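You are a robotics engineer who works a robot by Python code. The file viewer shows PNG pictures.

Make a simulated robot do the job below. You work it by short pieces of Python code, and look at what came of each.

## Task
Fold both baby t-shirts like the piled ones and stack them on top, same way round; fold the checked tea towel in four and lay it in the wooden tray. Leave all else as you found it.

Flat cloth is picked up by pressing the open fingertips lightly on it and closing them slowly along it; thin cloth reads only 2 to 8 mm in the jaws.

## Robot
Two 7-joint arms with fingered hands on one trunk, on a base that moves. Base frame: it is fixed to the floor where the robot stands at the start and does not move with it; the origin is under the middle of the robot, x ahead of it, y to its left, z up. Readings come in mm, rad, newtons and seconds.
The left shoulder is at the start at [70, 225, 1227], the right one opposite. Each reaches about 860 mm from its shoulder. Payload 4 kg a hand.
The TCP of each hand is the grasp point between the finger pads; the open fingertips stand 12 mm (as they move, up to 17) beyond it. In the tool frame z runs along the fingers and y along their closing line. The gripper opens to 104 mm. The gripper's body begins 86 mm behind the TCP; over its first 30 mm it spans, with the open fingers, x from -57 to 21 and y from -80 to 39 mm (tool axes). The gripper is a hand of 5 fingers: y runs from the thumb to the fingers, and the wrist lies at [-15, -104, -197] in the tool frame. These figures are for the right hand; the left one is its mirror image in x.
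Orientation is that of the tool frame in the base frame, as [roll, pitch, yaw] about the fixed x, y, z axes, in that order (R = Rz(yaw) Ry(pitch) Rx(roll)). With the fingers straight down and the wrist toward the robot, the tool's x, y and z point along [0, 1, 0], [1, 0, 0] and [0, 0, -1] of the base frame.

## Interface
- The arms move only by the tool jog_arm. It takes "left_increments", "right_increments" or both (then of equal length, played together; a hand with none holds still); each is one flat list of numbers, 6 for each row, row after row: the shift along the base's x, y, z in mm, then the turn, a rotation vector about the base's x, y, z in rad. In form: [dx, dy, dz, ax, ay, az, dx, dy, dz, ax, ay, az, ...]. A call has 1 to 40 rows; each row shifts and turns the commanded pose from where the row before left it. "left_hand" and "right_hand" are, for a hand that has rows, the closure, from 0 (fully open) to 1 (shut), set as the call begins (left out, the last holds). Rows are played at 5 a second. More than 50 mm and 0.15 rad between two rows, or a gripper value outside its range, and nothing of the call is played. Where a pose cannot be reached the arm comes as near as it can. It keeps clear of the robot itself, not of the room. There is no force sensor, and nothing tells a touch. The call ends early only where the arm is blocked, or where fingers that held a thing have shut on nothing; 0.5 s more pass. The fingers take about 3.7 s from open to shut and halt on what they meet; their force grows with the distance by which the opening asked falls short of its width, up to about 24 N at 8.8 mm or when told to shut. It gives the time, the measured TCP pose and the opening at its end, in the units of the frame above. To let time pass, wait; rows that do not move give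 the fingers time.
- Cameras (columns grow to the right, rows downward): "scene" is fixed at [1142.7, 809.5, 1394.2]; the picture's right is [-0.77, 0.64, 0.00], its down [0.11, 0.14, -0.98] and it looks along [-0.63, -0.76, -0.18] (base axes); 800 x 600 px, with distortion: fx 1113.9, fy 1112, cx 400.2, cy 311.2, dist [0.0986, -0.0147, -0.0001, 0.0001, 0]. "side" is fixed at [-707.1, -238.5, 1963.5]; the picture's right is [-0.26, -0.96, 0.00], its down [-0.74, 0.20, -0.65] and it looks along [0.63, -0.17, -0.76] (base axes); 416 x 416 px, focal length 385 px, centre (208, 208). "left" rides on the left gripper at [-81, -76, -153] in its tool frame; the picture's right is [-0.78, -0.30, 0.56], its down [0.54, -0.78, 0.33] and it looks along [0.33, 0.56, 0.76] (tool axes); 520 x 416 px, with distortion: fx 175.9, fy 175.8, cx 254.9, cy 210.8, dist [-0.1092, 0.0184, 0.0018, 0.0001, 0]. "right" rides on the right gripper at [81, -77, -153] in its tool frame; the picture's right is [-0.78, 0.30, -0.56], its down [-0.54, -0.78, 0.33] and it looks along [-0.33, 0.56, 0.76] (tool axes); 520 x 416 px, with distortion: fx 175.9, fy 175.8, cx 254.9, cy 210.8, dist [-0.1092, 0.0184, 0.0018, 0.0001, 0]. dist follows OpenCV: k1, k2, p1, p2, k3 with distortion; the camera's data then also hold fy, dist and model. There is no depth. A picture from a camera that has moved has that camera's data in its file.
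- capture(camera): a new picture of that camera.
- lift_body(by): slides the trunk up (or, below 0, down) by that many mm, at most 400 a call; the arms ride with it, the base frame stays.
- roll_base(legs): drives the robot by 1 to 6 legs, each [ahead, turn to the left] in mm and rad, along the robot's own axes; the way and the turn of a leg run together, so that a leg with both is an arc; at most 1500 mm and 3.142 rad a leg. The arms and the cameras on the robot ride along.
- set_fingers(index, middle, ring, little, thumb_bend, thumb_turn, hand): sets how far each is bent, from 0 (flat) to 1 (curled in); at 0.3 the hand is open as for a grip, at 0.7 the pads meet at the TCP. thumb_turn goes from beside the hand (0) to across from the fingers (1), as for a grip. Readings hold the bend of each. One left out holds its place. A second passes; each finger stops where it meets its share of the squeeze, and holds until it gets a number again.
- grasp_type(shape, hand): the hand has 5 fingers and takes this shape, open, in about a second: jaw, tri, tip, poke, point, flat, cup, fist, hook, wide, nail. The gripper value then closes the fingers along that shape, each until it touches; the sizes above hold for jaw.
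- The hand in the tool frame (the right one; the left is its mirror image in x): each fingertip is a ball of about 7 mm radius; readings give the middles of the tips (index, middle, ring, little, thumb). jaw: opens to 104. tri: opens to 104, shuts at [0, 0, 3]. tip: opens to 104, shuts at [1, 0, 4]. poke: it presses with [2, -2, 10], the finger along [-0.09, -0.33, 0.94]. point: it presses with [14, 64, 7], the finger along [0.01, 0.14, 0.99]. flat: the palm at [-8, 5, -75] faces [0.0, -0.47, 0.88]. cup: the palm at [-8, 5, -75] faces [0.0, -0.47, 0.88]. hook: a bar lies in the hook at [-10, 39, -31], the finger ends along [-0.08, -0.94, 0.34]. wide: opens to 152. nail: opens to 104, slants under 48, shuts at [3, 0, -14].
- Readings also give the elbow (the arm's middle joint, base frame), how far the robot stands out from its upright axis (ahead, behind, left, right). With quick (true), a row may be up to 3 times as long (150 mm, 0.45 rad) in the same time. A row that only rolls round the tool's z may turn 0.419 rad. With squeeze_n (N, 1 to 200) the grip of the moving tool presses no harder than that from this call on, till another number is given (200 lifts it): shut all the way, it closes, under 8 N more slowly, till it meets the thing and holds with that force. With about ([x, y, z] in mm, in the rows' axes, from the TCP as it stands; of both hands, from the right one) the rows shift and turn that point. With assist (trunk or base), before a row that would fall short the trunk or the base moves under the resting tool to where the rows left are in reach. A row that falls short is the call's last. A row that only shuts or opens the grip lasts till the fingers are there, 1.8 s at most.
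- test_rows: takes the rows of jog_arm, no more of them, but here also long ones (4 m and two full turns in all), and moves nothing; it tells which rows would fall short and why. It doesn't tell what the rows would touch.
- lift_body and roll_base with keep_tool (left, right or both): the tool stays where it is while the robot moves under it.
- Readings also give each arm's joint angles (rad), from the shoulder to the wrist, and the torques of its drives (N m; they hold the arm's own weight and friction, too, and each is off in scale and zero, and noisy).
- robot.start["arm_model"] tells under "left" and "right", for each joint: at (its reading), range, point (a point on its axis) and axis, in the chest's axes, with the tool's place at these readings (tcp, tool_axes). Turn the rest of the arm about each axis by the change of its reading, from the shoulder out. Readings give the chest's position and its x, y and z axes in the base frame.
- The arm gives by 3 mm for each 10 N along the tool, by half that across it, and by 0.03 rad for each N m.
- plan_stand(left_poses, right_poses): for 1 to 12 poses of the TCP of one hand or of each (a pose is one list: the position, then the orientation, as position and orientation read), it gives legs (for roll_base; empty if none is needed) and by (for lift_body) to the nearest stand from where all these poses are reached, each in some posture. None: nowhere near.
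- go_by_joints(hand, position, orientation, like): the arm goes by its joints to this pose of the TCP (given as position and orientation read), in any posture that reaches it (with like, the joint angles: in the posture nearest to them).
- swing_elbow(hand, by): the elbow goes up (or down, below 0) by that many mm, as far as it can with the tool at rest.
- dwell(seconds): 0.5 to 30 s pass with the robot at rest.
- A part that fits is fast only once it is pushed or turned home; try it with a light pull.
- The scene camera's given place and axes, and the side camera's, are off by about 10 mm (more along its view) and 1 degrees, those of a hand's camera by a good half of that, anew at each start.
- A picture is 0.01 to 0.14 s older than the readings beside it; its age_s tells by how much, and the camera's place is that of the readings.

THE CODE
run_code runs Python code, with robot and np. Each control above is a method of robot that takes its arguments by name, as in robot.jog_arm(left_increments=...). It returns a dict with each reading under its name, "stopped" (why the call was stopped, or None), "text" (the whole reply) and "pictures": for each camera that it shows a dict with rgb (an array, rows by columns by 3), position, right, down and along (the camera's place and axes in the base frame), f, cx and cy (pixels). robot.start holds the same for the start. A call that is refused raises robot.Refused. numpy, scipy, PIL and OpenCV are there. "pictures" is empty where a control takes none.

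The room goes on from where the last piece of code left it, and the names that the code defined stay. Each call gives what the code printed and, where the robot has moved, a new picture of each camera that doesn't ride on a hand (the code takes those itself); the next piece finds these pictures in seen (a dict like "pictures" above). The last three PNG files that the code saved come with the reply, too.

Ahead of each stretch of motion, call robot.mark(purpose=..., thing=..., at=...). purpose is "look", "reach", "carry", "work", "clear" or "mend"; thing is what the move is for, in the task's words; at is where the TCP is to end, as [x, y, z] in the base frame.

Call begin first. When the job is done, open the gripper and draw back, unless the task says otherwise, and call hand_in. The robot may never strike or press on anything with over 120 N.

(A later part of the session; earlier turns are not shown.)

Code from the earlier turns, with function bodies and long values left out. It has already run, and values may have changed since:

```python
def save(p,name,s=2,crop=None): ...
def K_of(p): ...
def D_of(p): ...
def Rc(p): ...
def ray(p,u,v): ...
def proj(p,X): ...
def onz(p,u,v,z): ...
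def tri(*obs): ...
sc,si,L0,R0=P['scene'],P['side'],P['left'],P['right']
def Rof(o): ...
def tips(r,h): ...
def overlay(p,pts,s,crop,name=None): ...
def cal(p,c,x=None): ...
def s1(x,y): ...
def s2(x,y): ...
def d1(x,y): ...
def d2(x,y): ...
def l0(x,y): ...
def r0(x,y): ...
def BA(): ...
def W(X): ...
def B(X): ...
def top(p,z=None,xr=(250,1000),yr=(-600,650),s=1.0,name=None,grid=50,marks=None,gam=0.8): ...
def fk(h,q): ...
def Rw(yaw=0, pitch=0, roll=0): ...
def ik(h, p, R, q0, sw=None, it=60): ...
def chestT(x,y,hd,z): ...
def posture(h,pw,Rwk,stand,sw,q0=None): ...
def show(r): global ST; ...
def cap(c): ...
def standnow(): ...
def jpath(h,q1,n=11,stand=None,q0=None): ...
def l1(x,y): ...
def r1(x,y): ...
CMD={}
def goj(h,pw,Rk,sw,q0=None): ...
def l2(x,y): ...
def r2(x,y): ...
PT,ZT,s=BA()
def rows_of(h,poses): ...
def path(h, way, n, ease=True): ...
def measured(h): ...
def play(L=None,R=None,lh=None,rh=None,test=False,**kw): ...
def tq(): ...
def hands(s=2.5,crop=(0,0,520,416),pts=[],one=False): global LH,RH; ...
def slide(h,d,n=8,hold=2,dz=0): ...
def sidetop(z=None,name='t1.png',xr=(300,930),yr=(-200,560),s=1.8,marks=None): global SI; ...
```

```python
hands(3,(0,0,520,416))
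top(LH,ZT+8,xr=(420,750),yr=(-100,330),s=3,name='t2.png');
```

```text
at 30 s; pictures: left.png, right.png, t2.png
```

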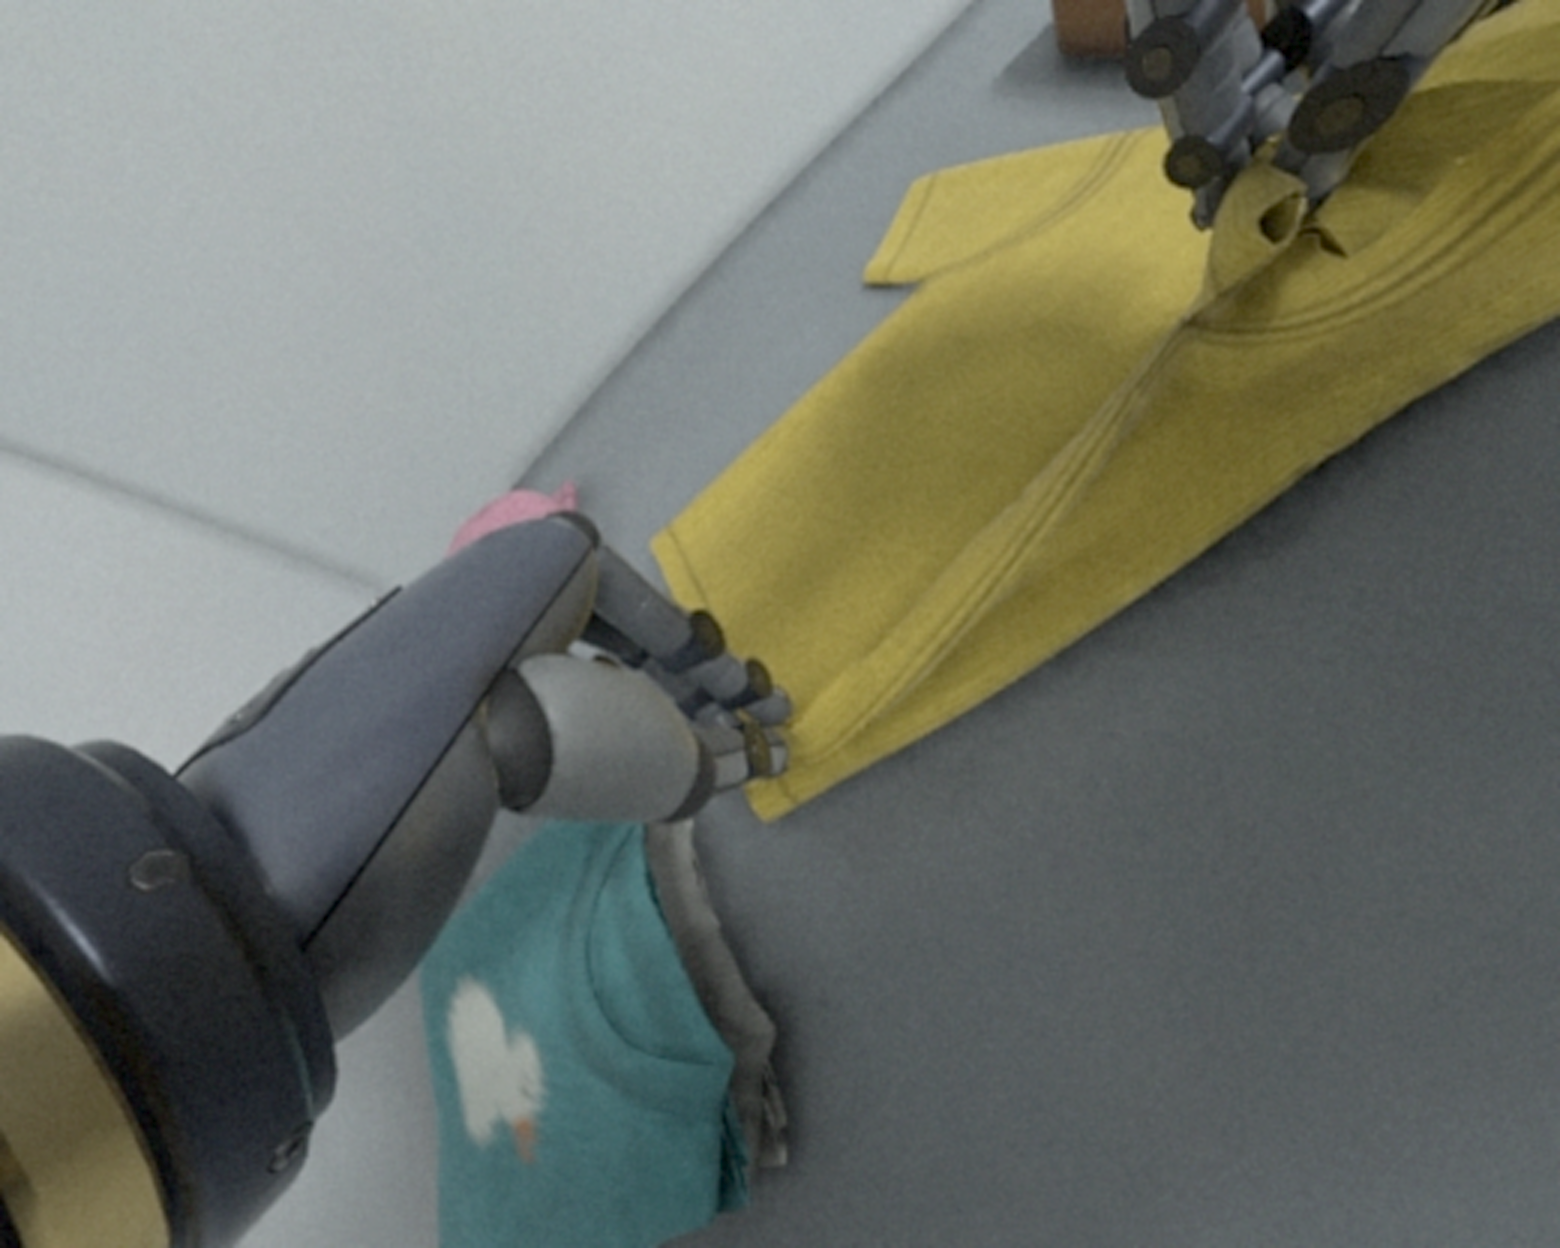

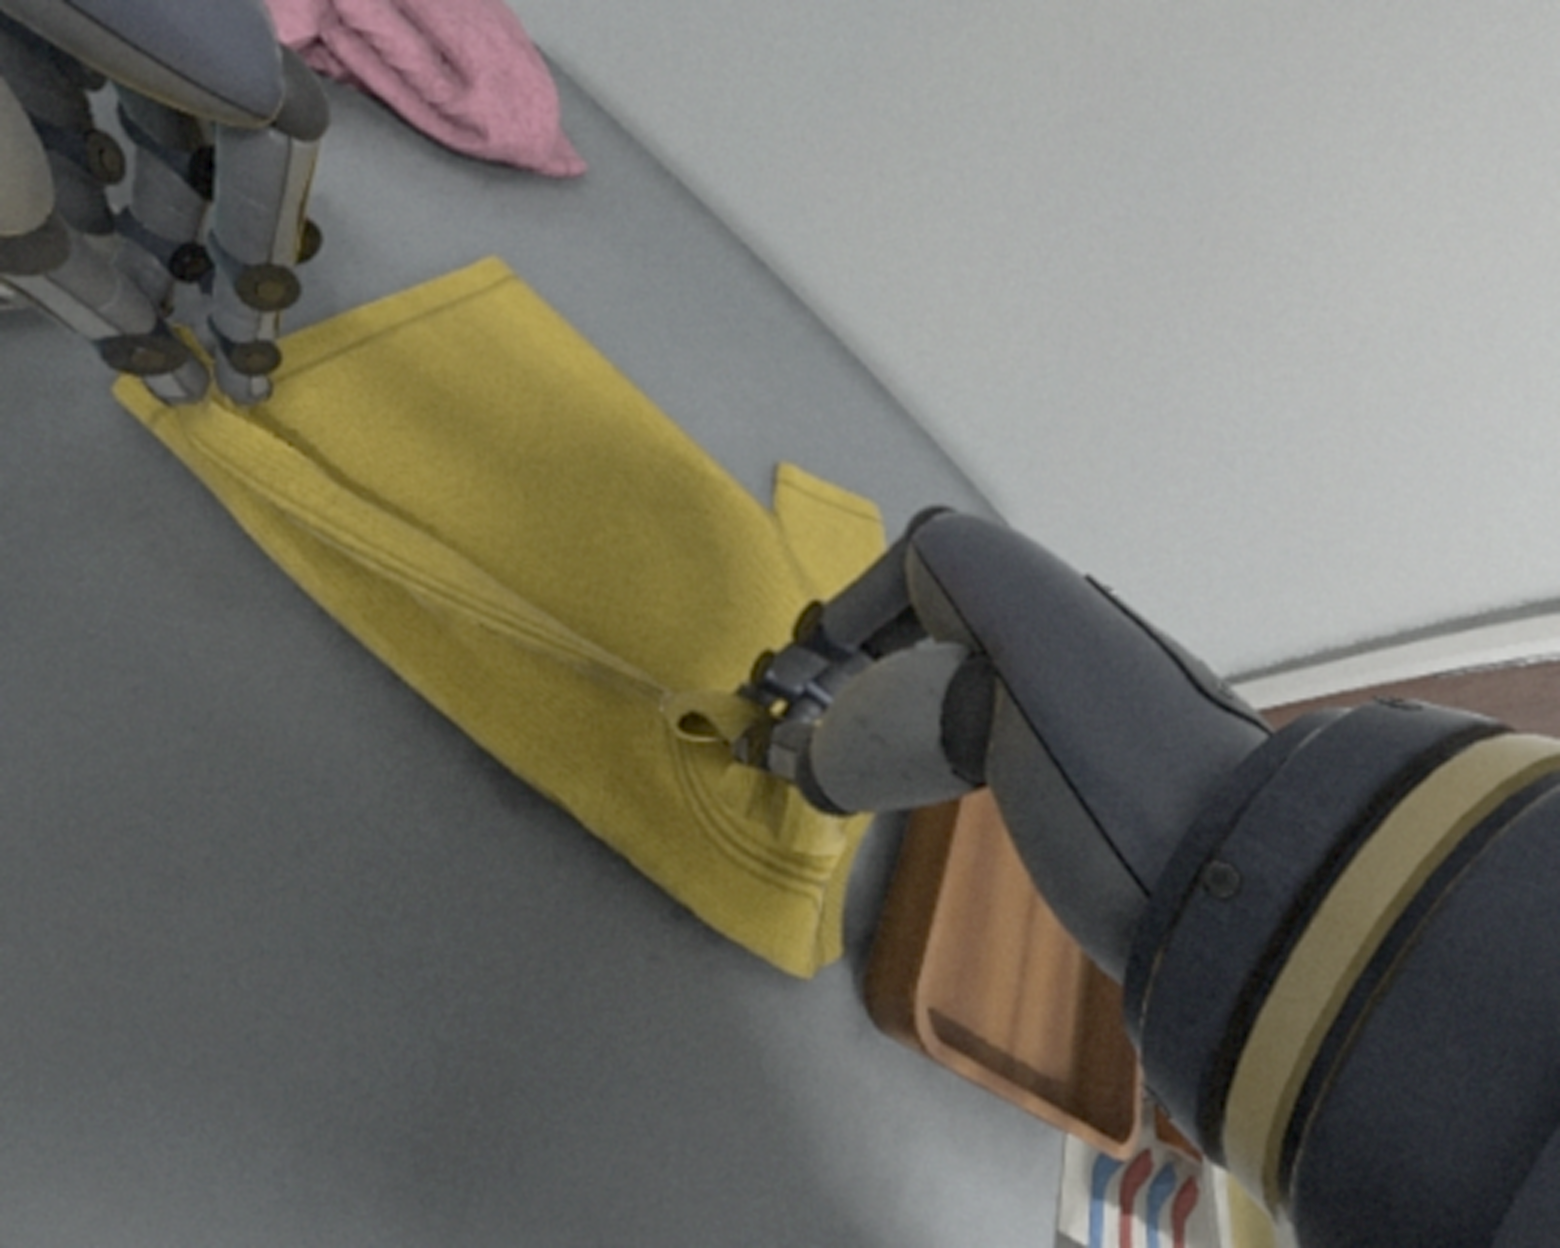

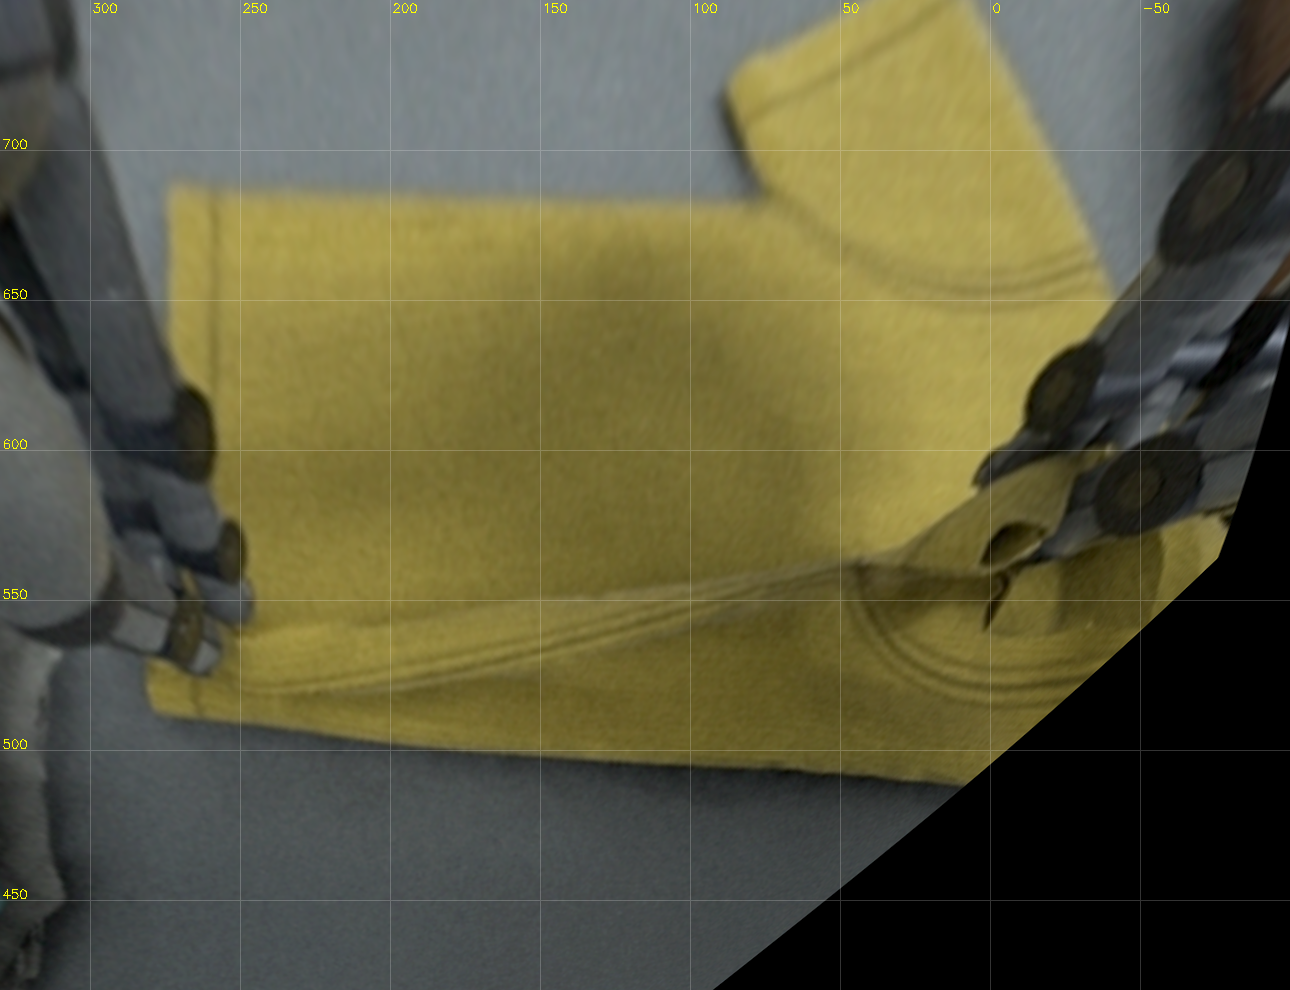

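```python
r=play(path('left',[((503,253,805),None)],5),path('right',[((553,40,806),None)],5))
def hold(h,n): return [CMD[h]]*n
r=play(path('left',[((507,253,807),None)],6),path('right',[((560,40,809),None)],6),.62,.62)
hands(3,(0,0,520,416))
save(cap('scene'),'scene1.png',5,(400,370,680,490))
```

```text
t 31.1 stopped None
left W [503.3 252.7 804.8] yaw/pitch/roll [-8.   0.3 -0.2] open 0.0 elbow [111. 353. 914.] q [ 0.19  0.24 -0.52  1.88  0.25 -1.27  0.12]
right W [552.8  40.3 806.2] yaw/pitch/roll [ 8.  -0.2  0.2] open 0.0 elbow [ 285. -235.  913.] q [ 0.08  0.32 -0.52  2.04 -0.13 -1.48  0.79]
chest [  71.    25.7 1227.2] 19.8 base [73.1 24.6] 19.9
left err [ 0.3 -0.3 -0.2] [-0.2 -0.3 -0. ] tipsW z [799.3 800.8 803.9 816.3 801. ]
right err [-0.2  0.3  0.2] [0.1 0.2 0. ] tipsW z [801.4 801.7 805.7 818.2 803.1]
t 33.4 stopped None
left W [506.1 253.  806.4] yaw/pitch/roll [-8.   0.2 -0.2] open 39.9 elbow [115. 352. 914.] q [ 0.2   0.24 -0.52  1.88  0.25 -1.28  0.12]
right W [560.3  40.8 808.6] yaw/pitch/roll [ 8.  -0.1  0.2] open 39.5 elbow [ 291. -232.  914.] q [ 0.1   0.31 -0.52  2.02 -0.12 -1.48  0.78]
chest [  71.    25.6 1227.2] 19.8 base [73.1 24.6] 20.0
left err [-0.9  0.  -0.6] [-0.2 -0.2 -0. ] tipsW z [802.1 802.3 806.1 818.6 802.7]
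right err [ 0.3  0.8 -0.4] [0.2 0.1 0. ] tipsW z [804.5 804.8 808.5 821.3 805.6]
at 33 s; pictures: scene, side, left.png, right.png, scene1.png
```

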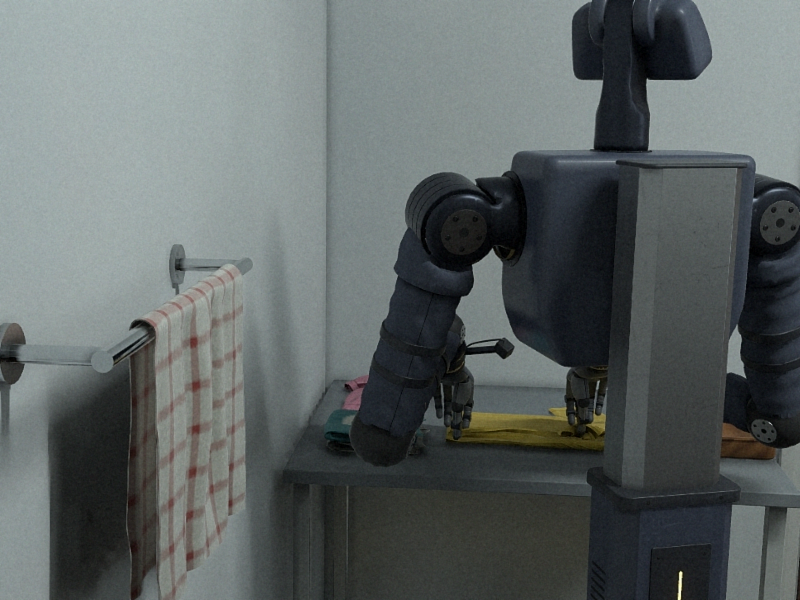

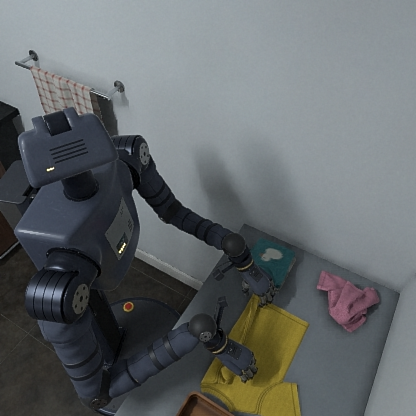

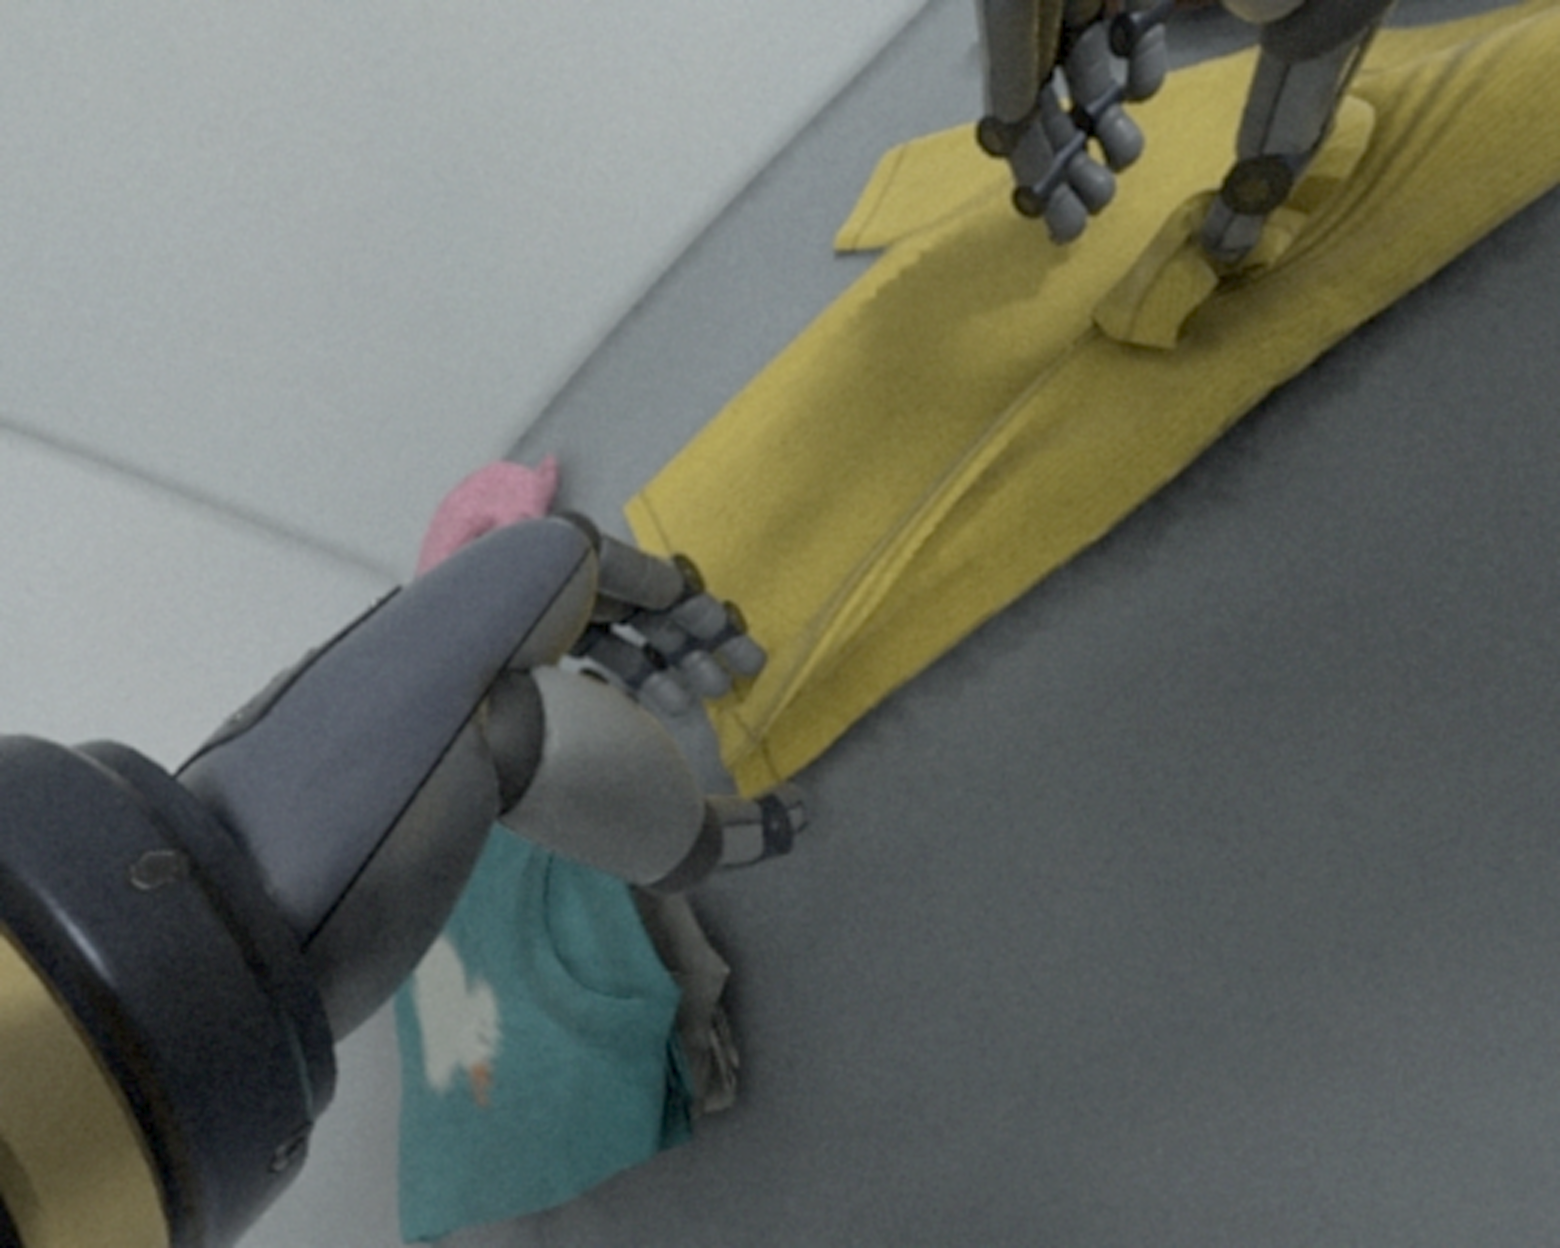

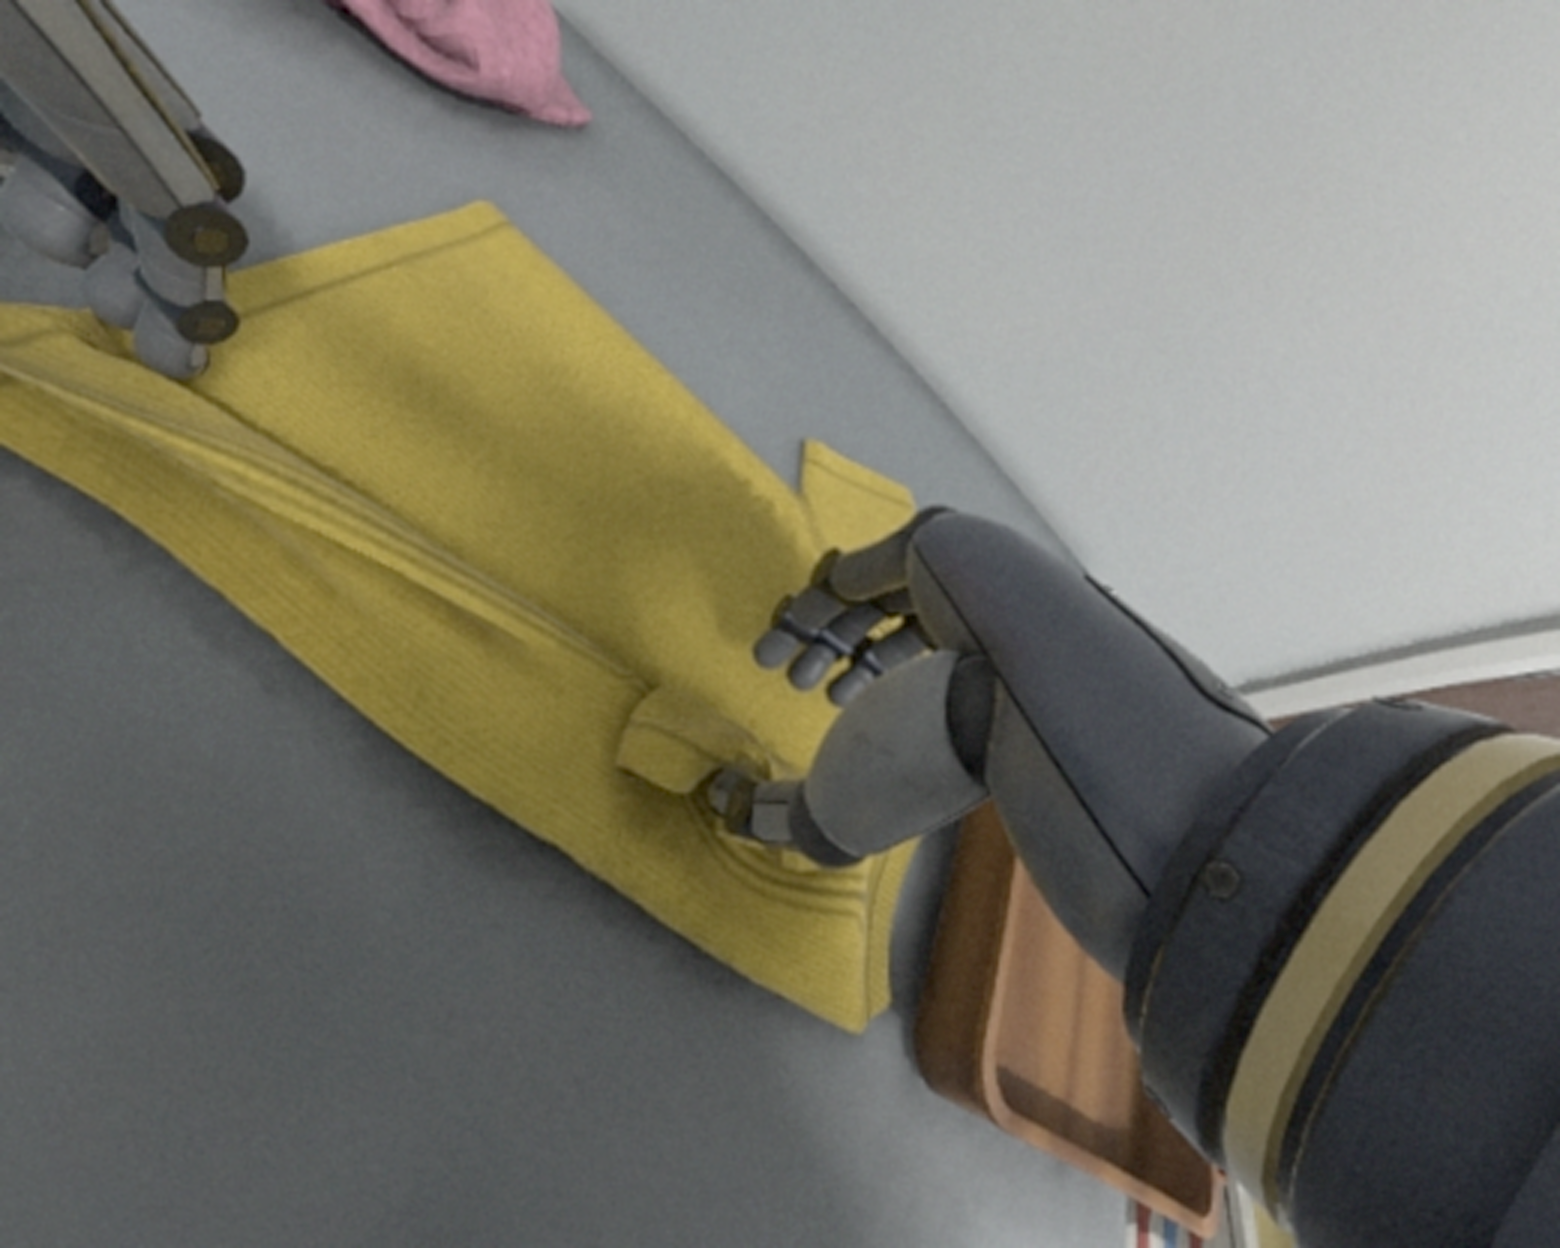

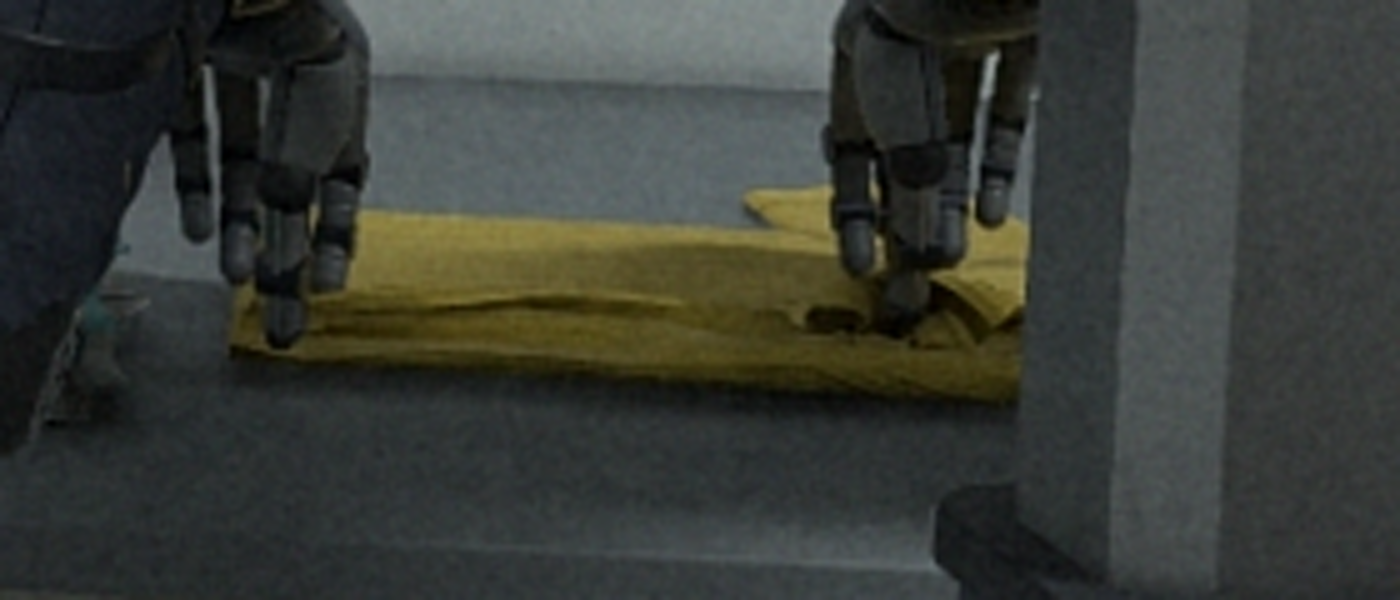

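```python
L=path('left',[((525,252,802.5),None,1),((580,250,802),None,4),((630,252,835),None,6),((675,255,835),Rw(-5),8)],14,ease=False)
R=path('right',[((580,40,805),None,1),((640,40,804),None,4),((690,42,838),None,6),((735,44,838),Rw(20),8)],14,ease=False)
play(L,R,test=True)
robot.mark(purpose='work',thing='yellow baby t-shirt',at=B([735,44,838]).tolist())
r=play(L,R)
hands(3,(0,0,520,416));sidetop();
```

```text
every row is in reach
left fingertips at the last pose, as now bent (base frame): [[-327.0, -667.0, 831.0], [-316.0, -681.0, 831.0], [-306.0, -693.0, 835.0], [-299.0, -706.0, 847.0], [-281.0, -637.0, 832.0]]
right fingertips at the last pose, as now bent (base frame): [[-499.0, -573.0, 834.0], [-515.0, -567.0, 834.0], [-530.0, -560.0, 838.0], [-544.0, -555.0, 851.0], [-481.0, -522.0, 835.0]]
t 36.7 stopped None
left W [674.5 254.4 834.6] yaw/pitch/roll [-5.1  0.1 -0.1] open 39.9 elbow [274. 362. 996.] q [ 0.75  0.11 -0.75  1.22  0.41 -1.11  0.24]
right W [735.7  44.7 837.9] yaw/pitch/roll [19.9 -0.2  0.1] open 39.5 elbow [ 412. -200.  965.] q [ 0.53  0.34 -0.42  1.5   0.27 -1.26  0.39]
chest [  71.4   25.4 1226.8] 19.8 base [73.1 24.6] 19.9
left err [-0.5 -0.6 -0.4] [-0.1 -0.1 -0.1] tipsW z [830.3 830.4 834.3 846.8 831. ]
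right err [ 0.7  0.7 -0.1] [ 0.   0.2 -0.1] tipsW z [833.7 834.1 837.7 850.6 835. ]
at 37 s; pictures: scene, side, left.png, right.png, t1.png
```

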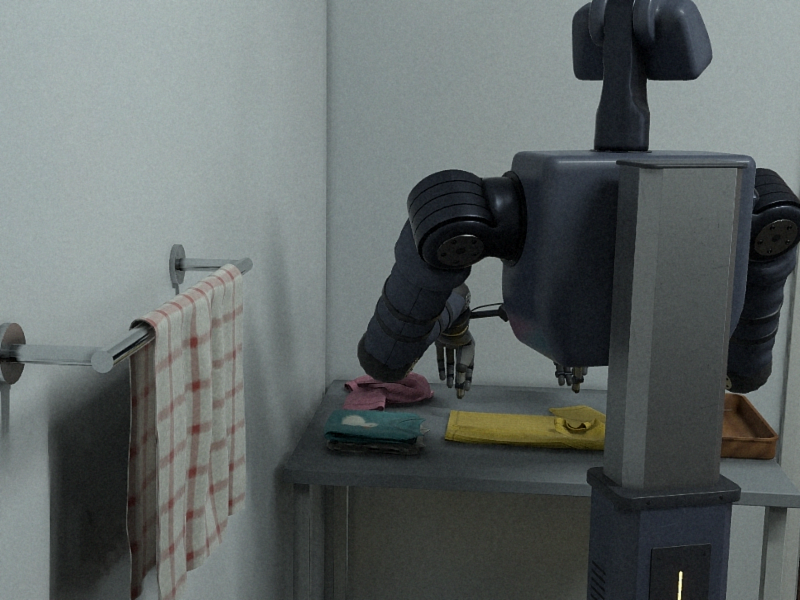

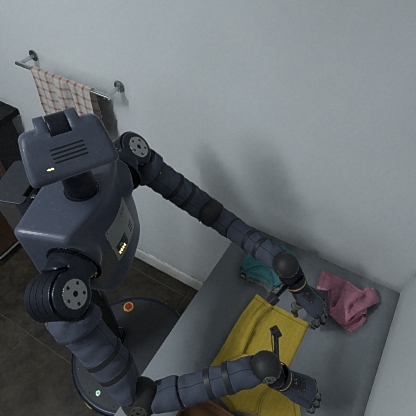

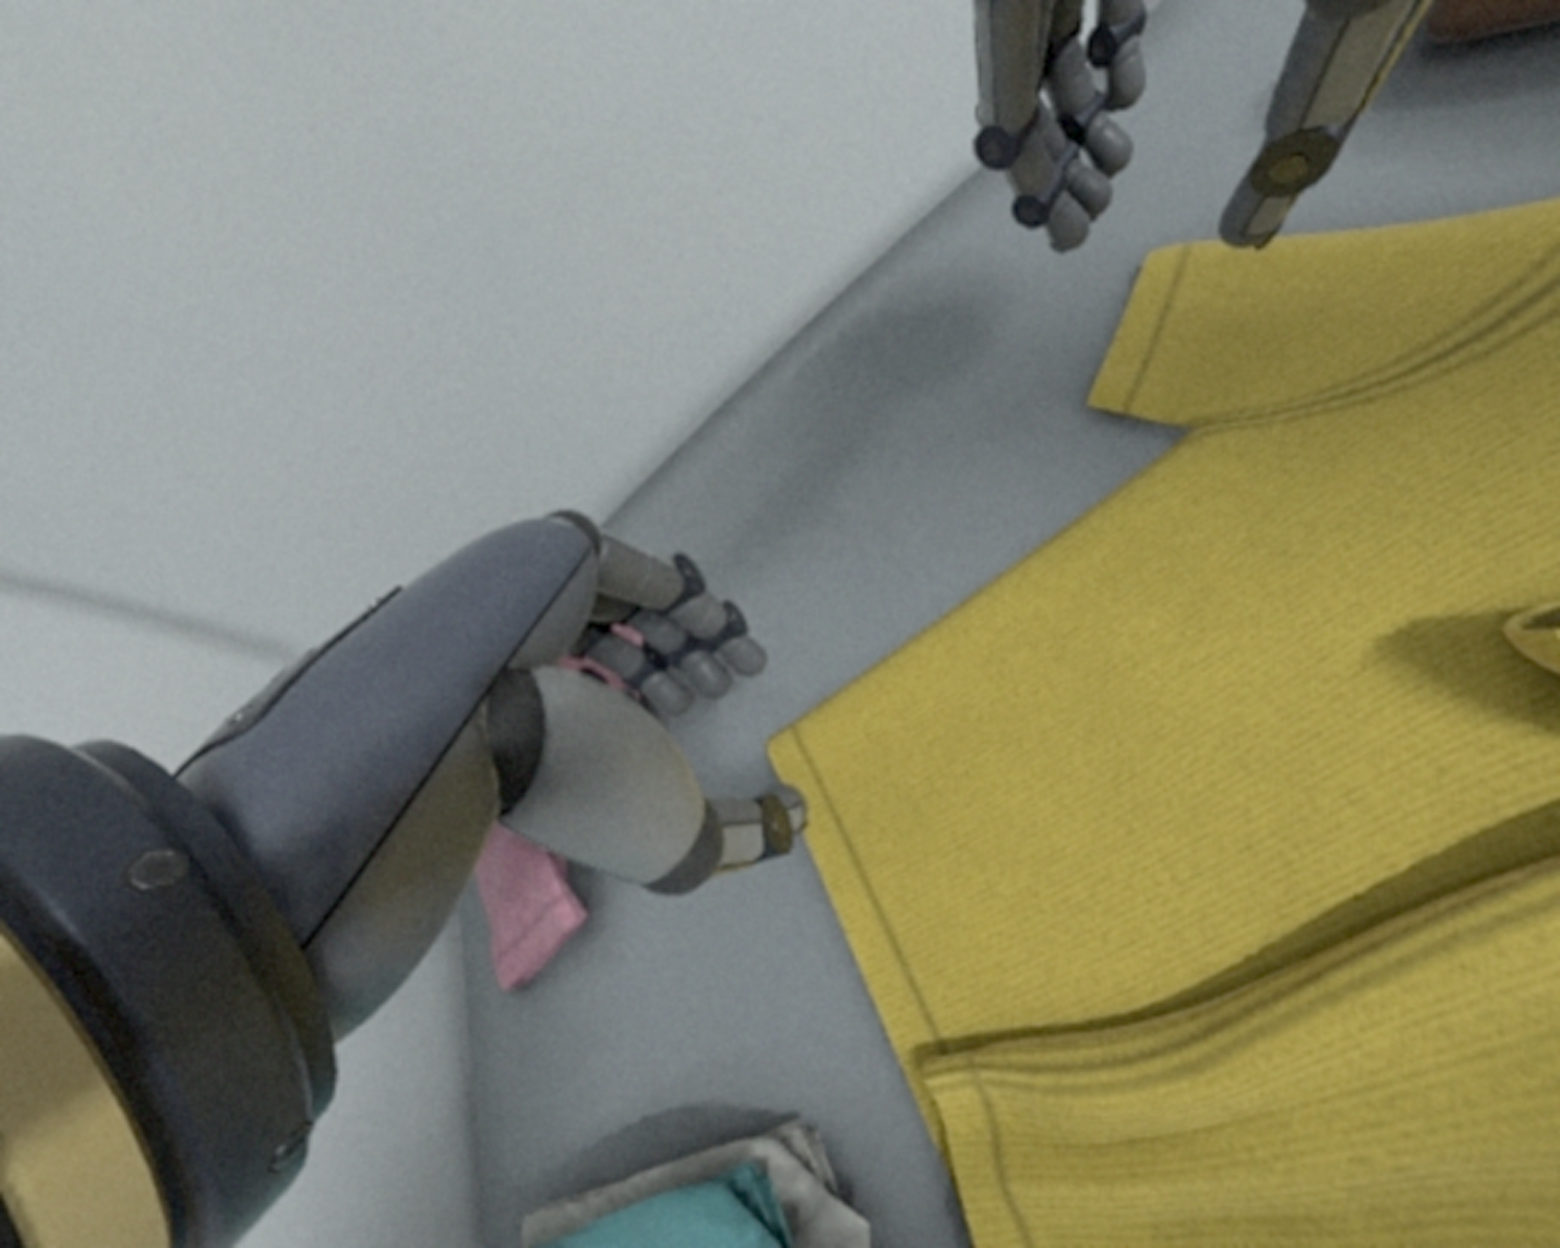

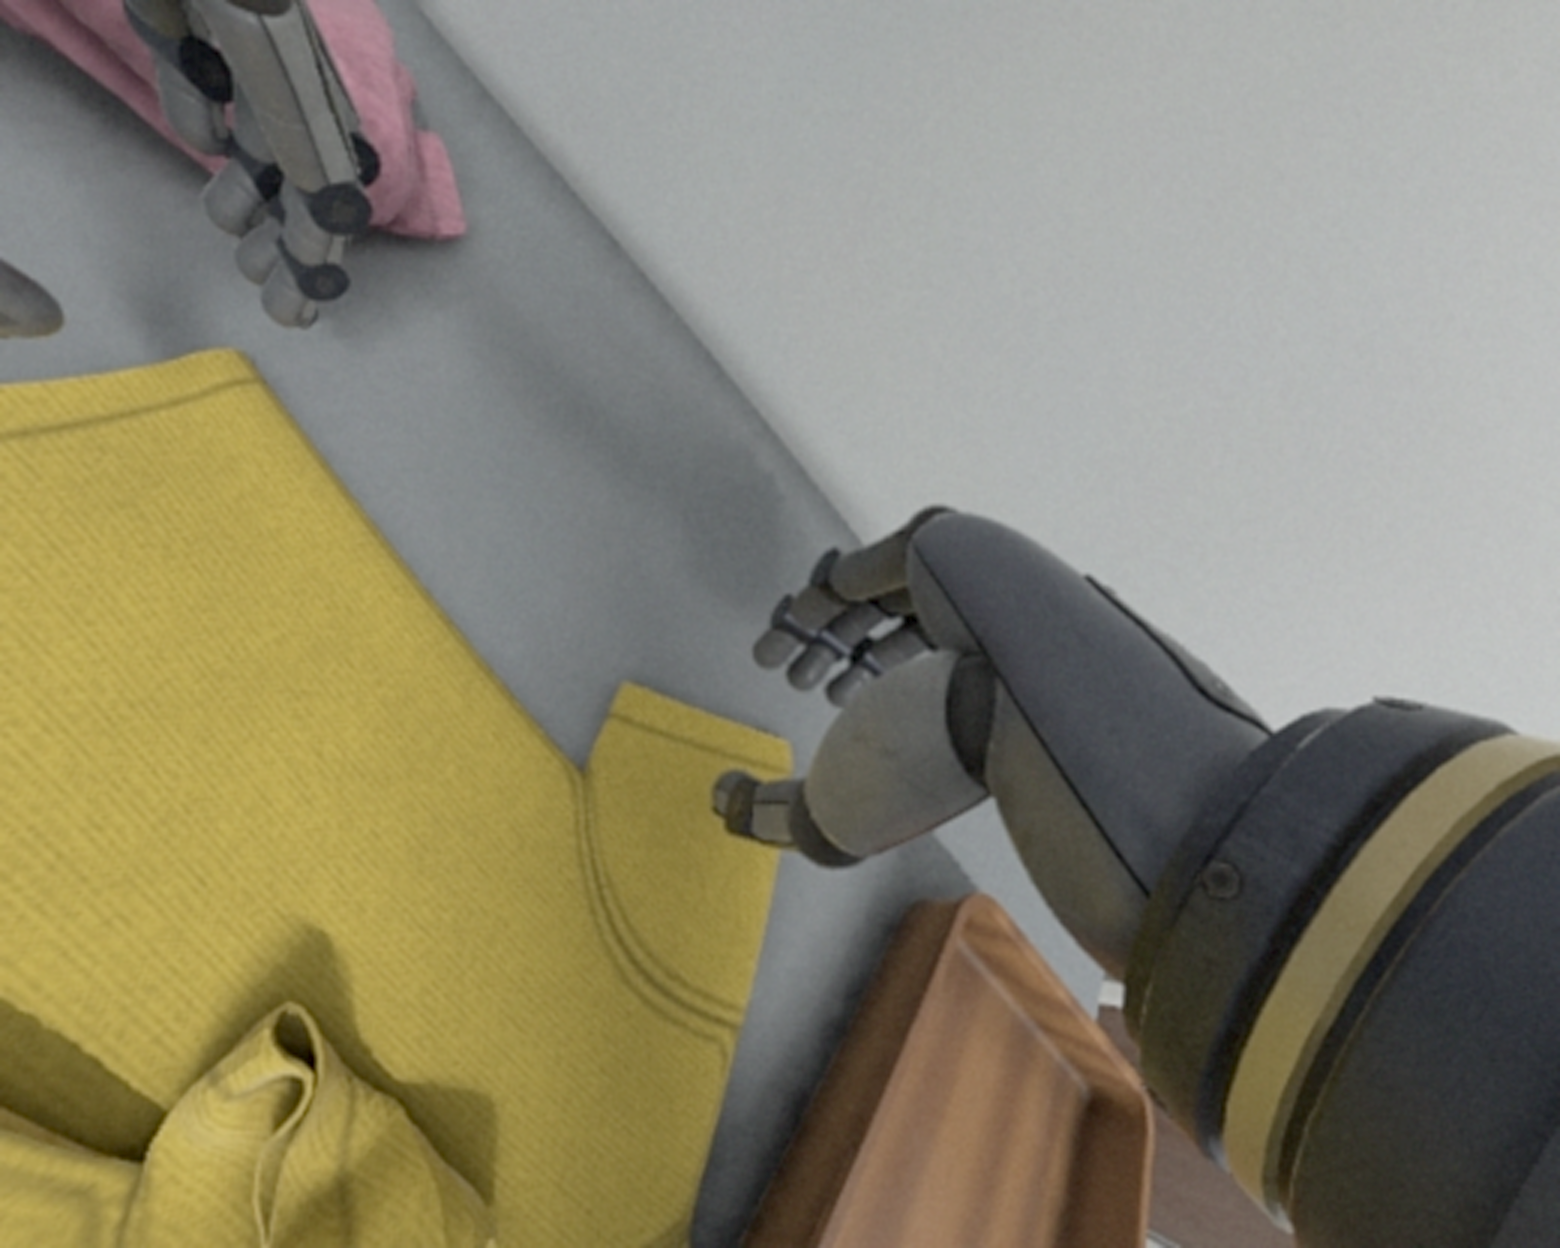

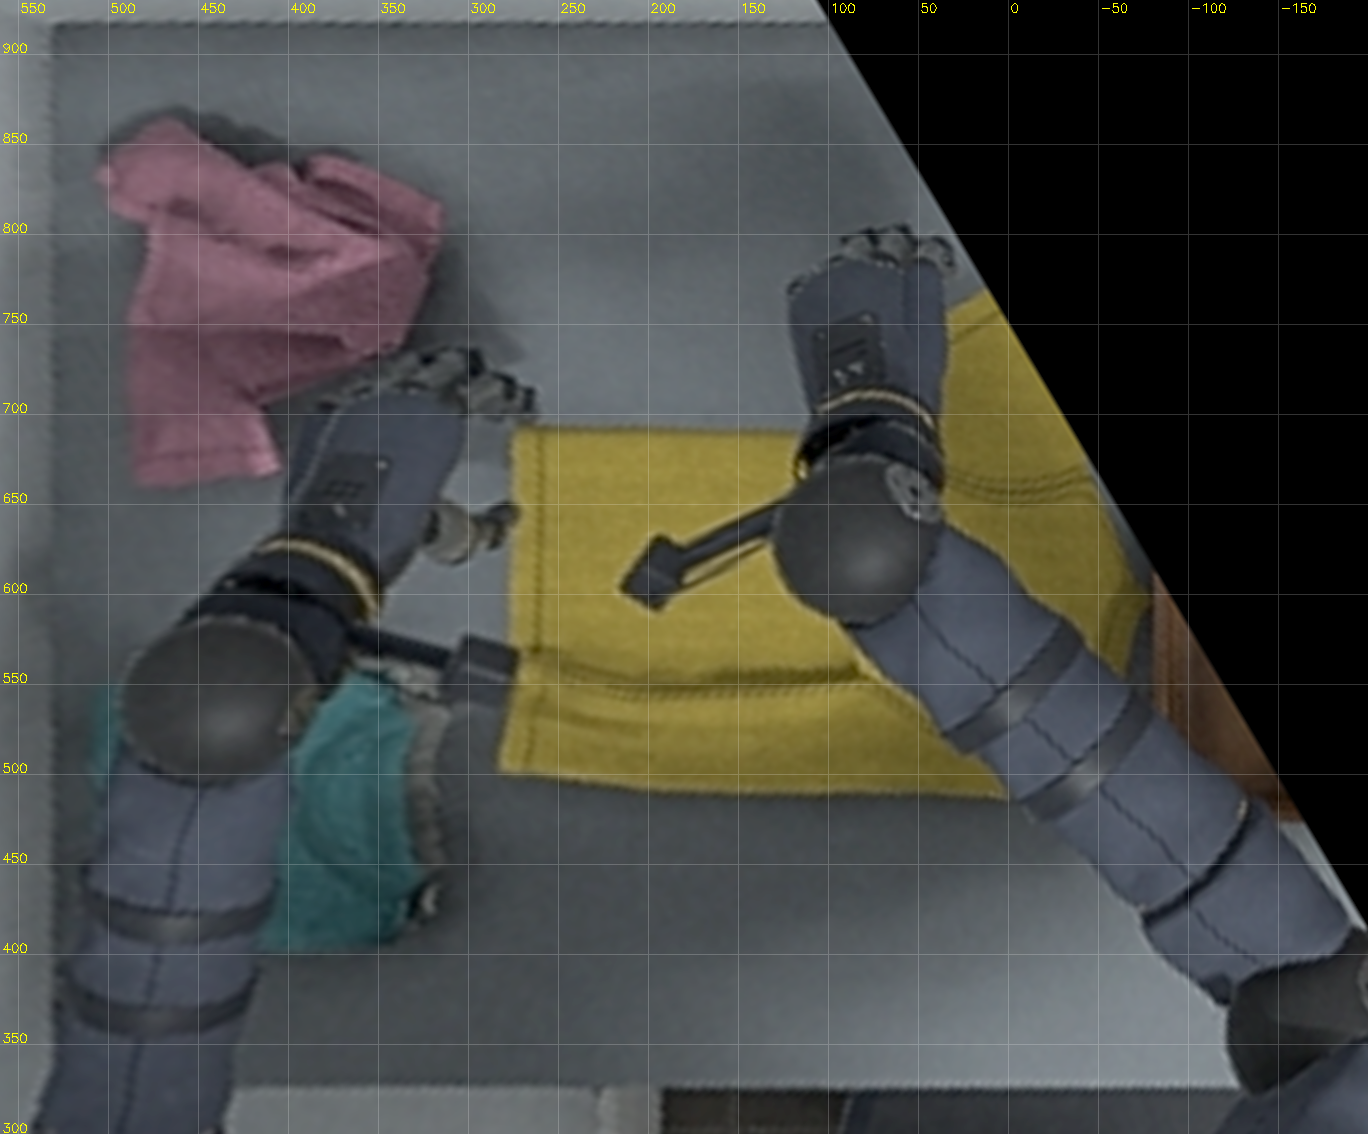

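```python
SC=cal(cap('scene'),'scene');overlay(SC,[],8,(430,380,620,470),'scene1.png')
top(RH,ZT+10,xr=(480,820),yr=(-100,300),s=3,name='t2.png');
```

```text
at 37 s; pictures: scene1.png, t2.png
```

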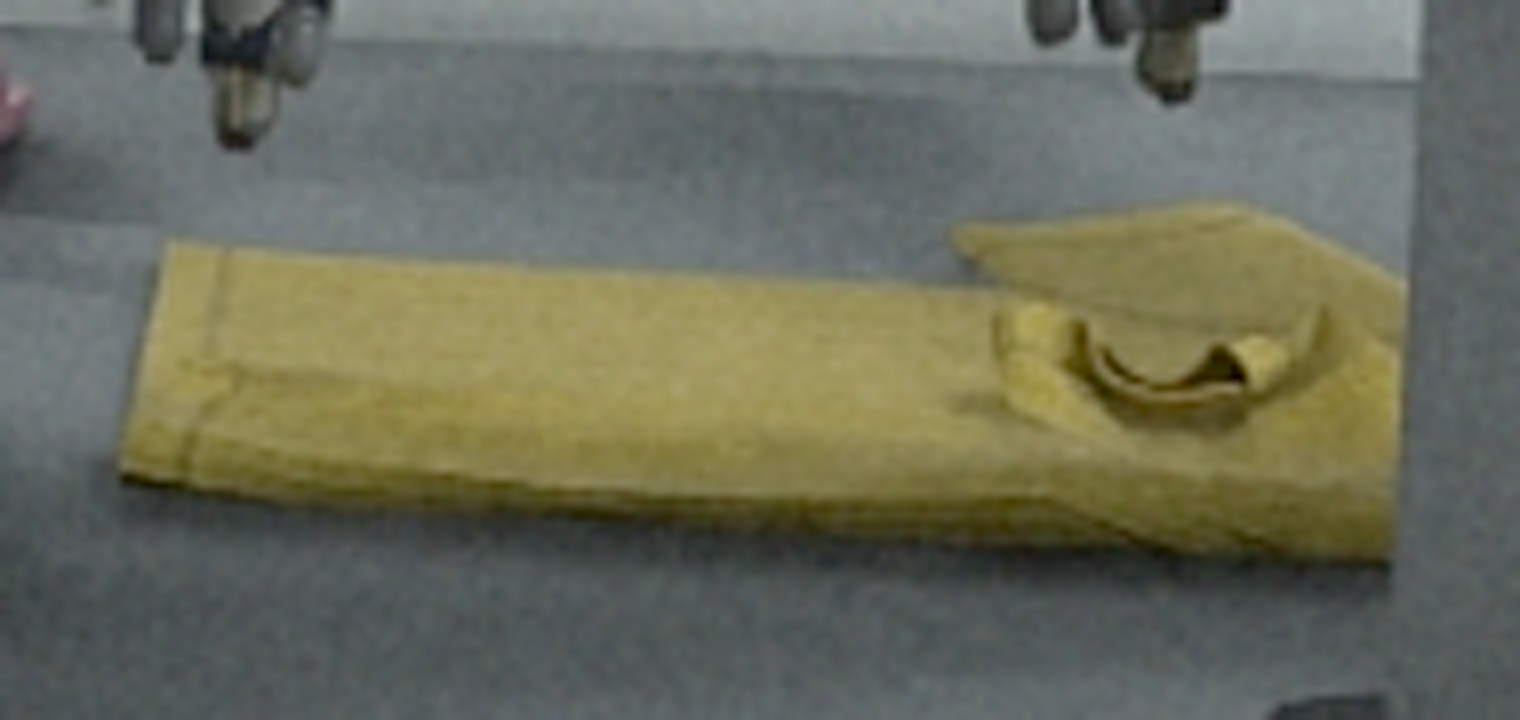

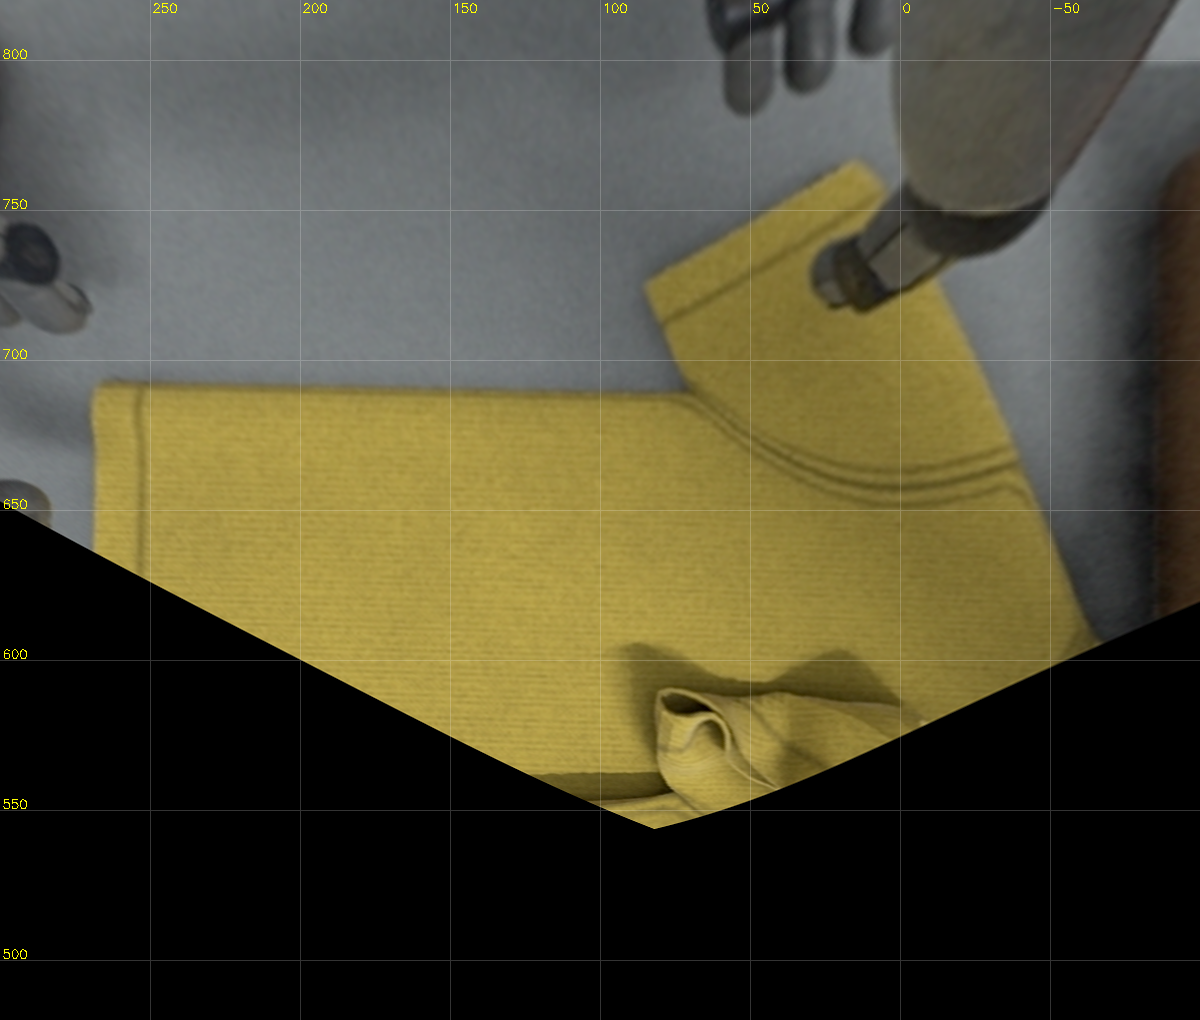

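```python
def onX(p,u,v,X):
    o,d=ray(p,u,v);o=W(o);d=W(d);return (o+d*(X-o[0])/d[0]).round(1)
def onY(p,u,v,Y):
    o,d=ray(p,u,v);o=W(o);d=W(d);return (o+d*(Y-o[1])/d[1]).round(1)
for X in(530,545,560): print(onX(SC,430+1160/8-.5,380+395/8-.5,X))
X,e=tri((SC,430+1030/8-.5,380+305/8-.5),(RH,293/3-.5,1008/3-.5),(LH,1508/3-.5,628/3-.5));print(W(X),e)
print('fold top',onX(SC,430+1160/8-.5,380+480/8-.5,497), 'fold bottom',onX(SC,430+1160/8-.5,380+555/8-.5,492))
```

```text
[530.   48.3 808.3]
[545.   47.  803.8]
[560.   45.7 799.3]
[592.817  77.937 807.6  ] [5.1, 1.7, 3.6]
fold top [497.   50.3 798.9] fold bottom [492.   50.  783.5]
at 37 s; pictures: none, as the robot has not moved
```

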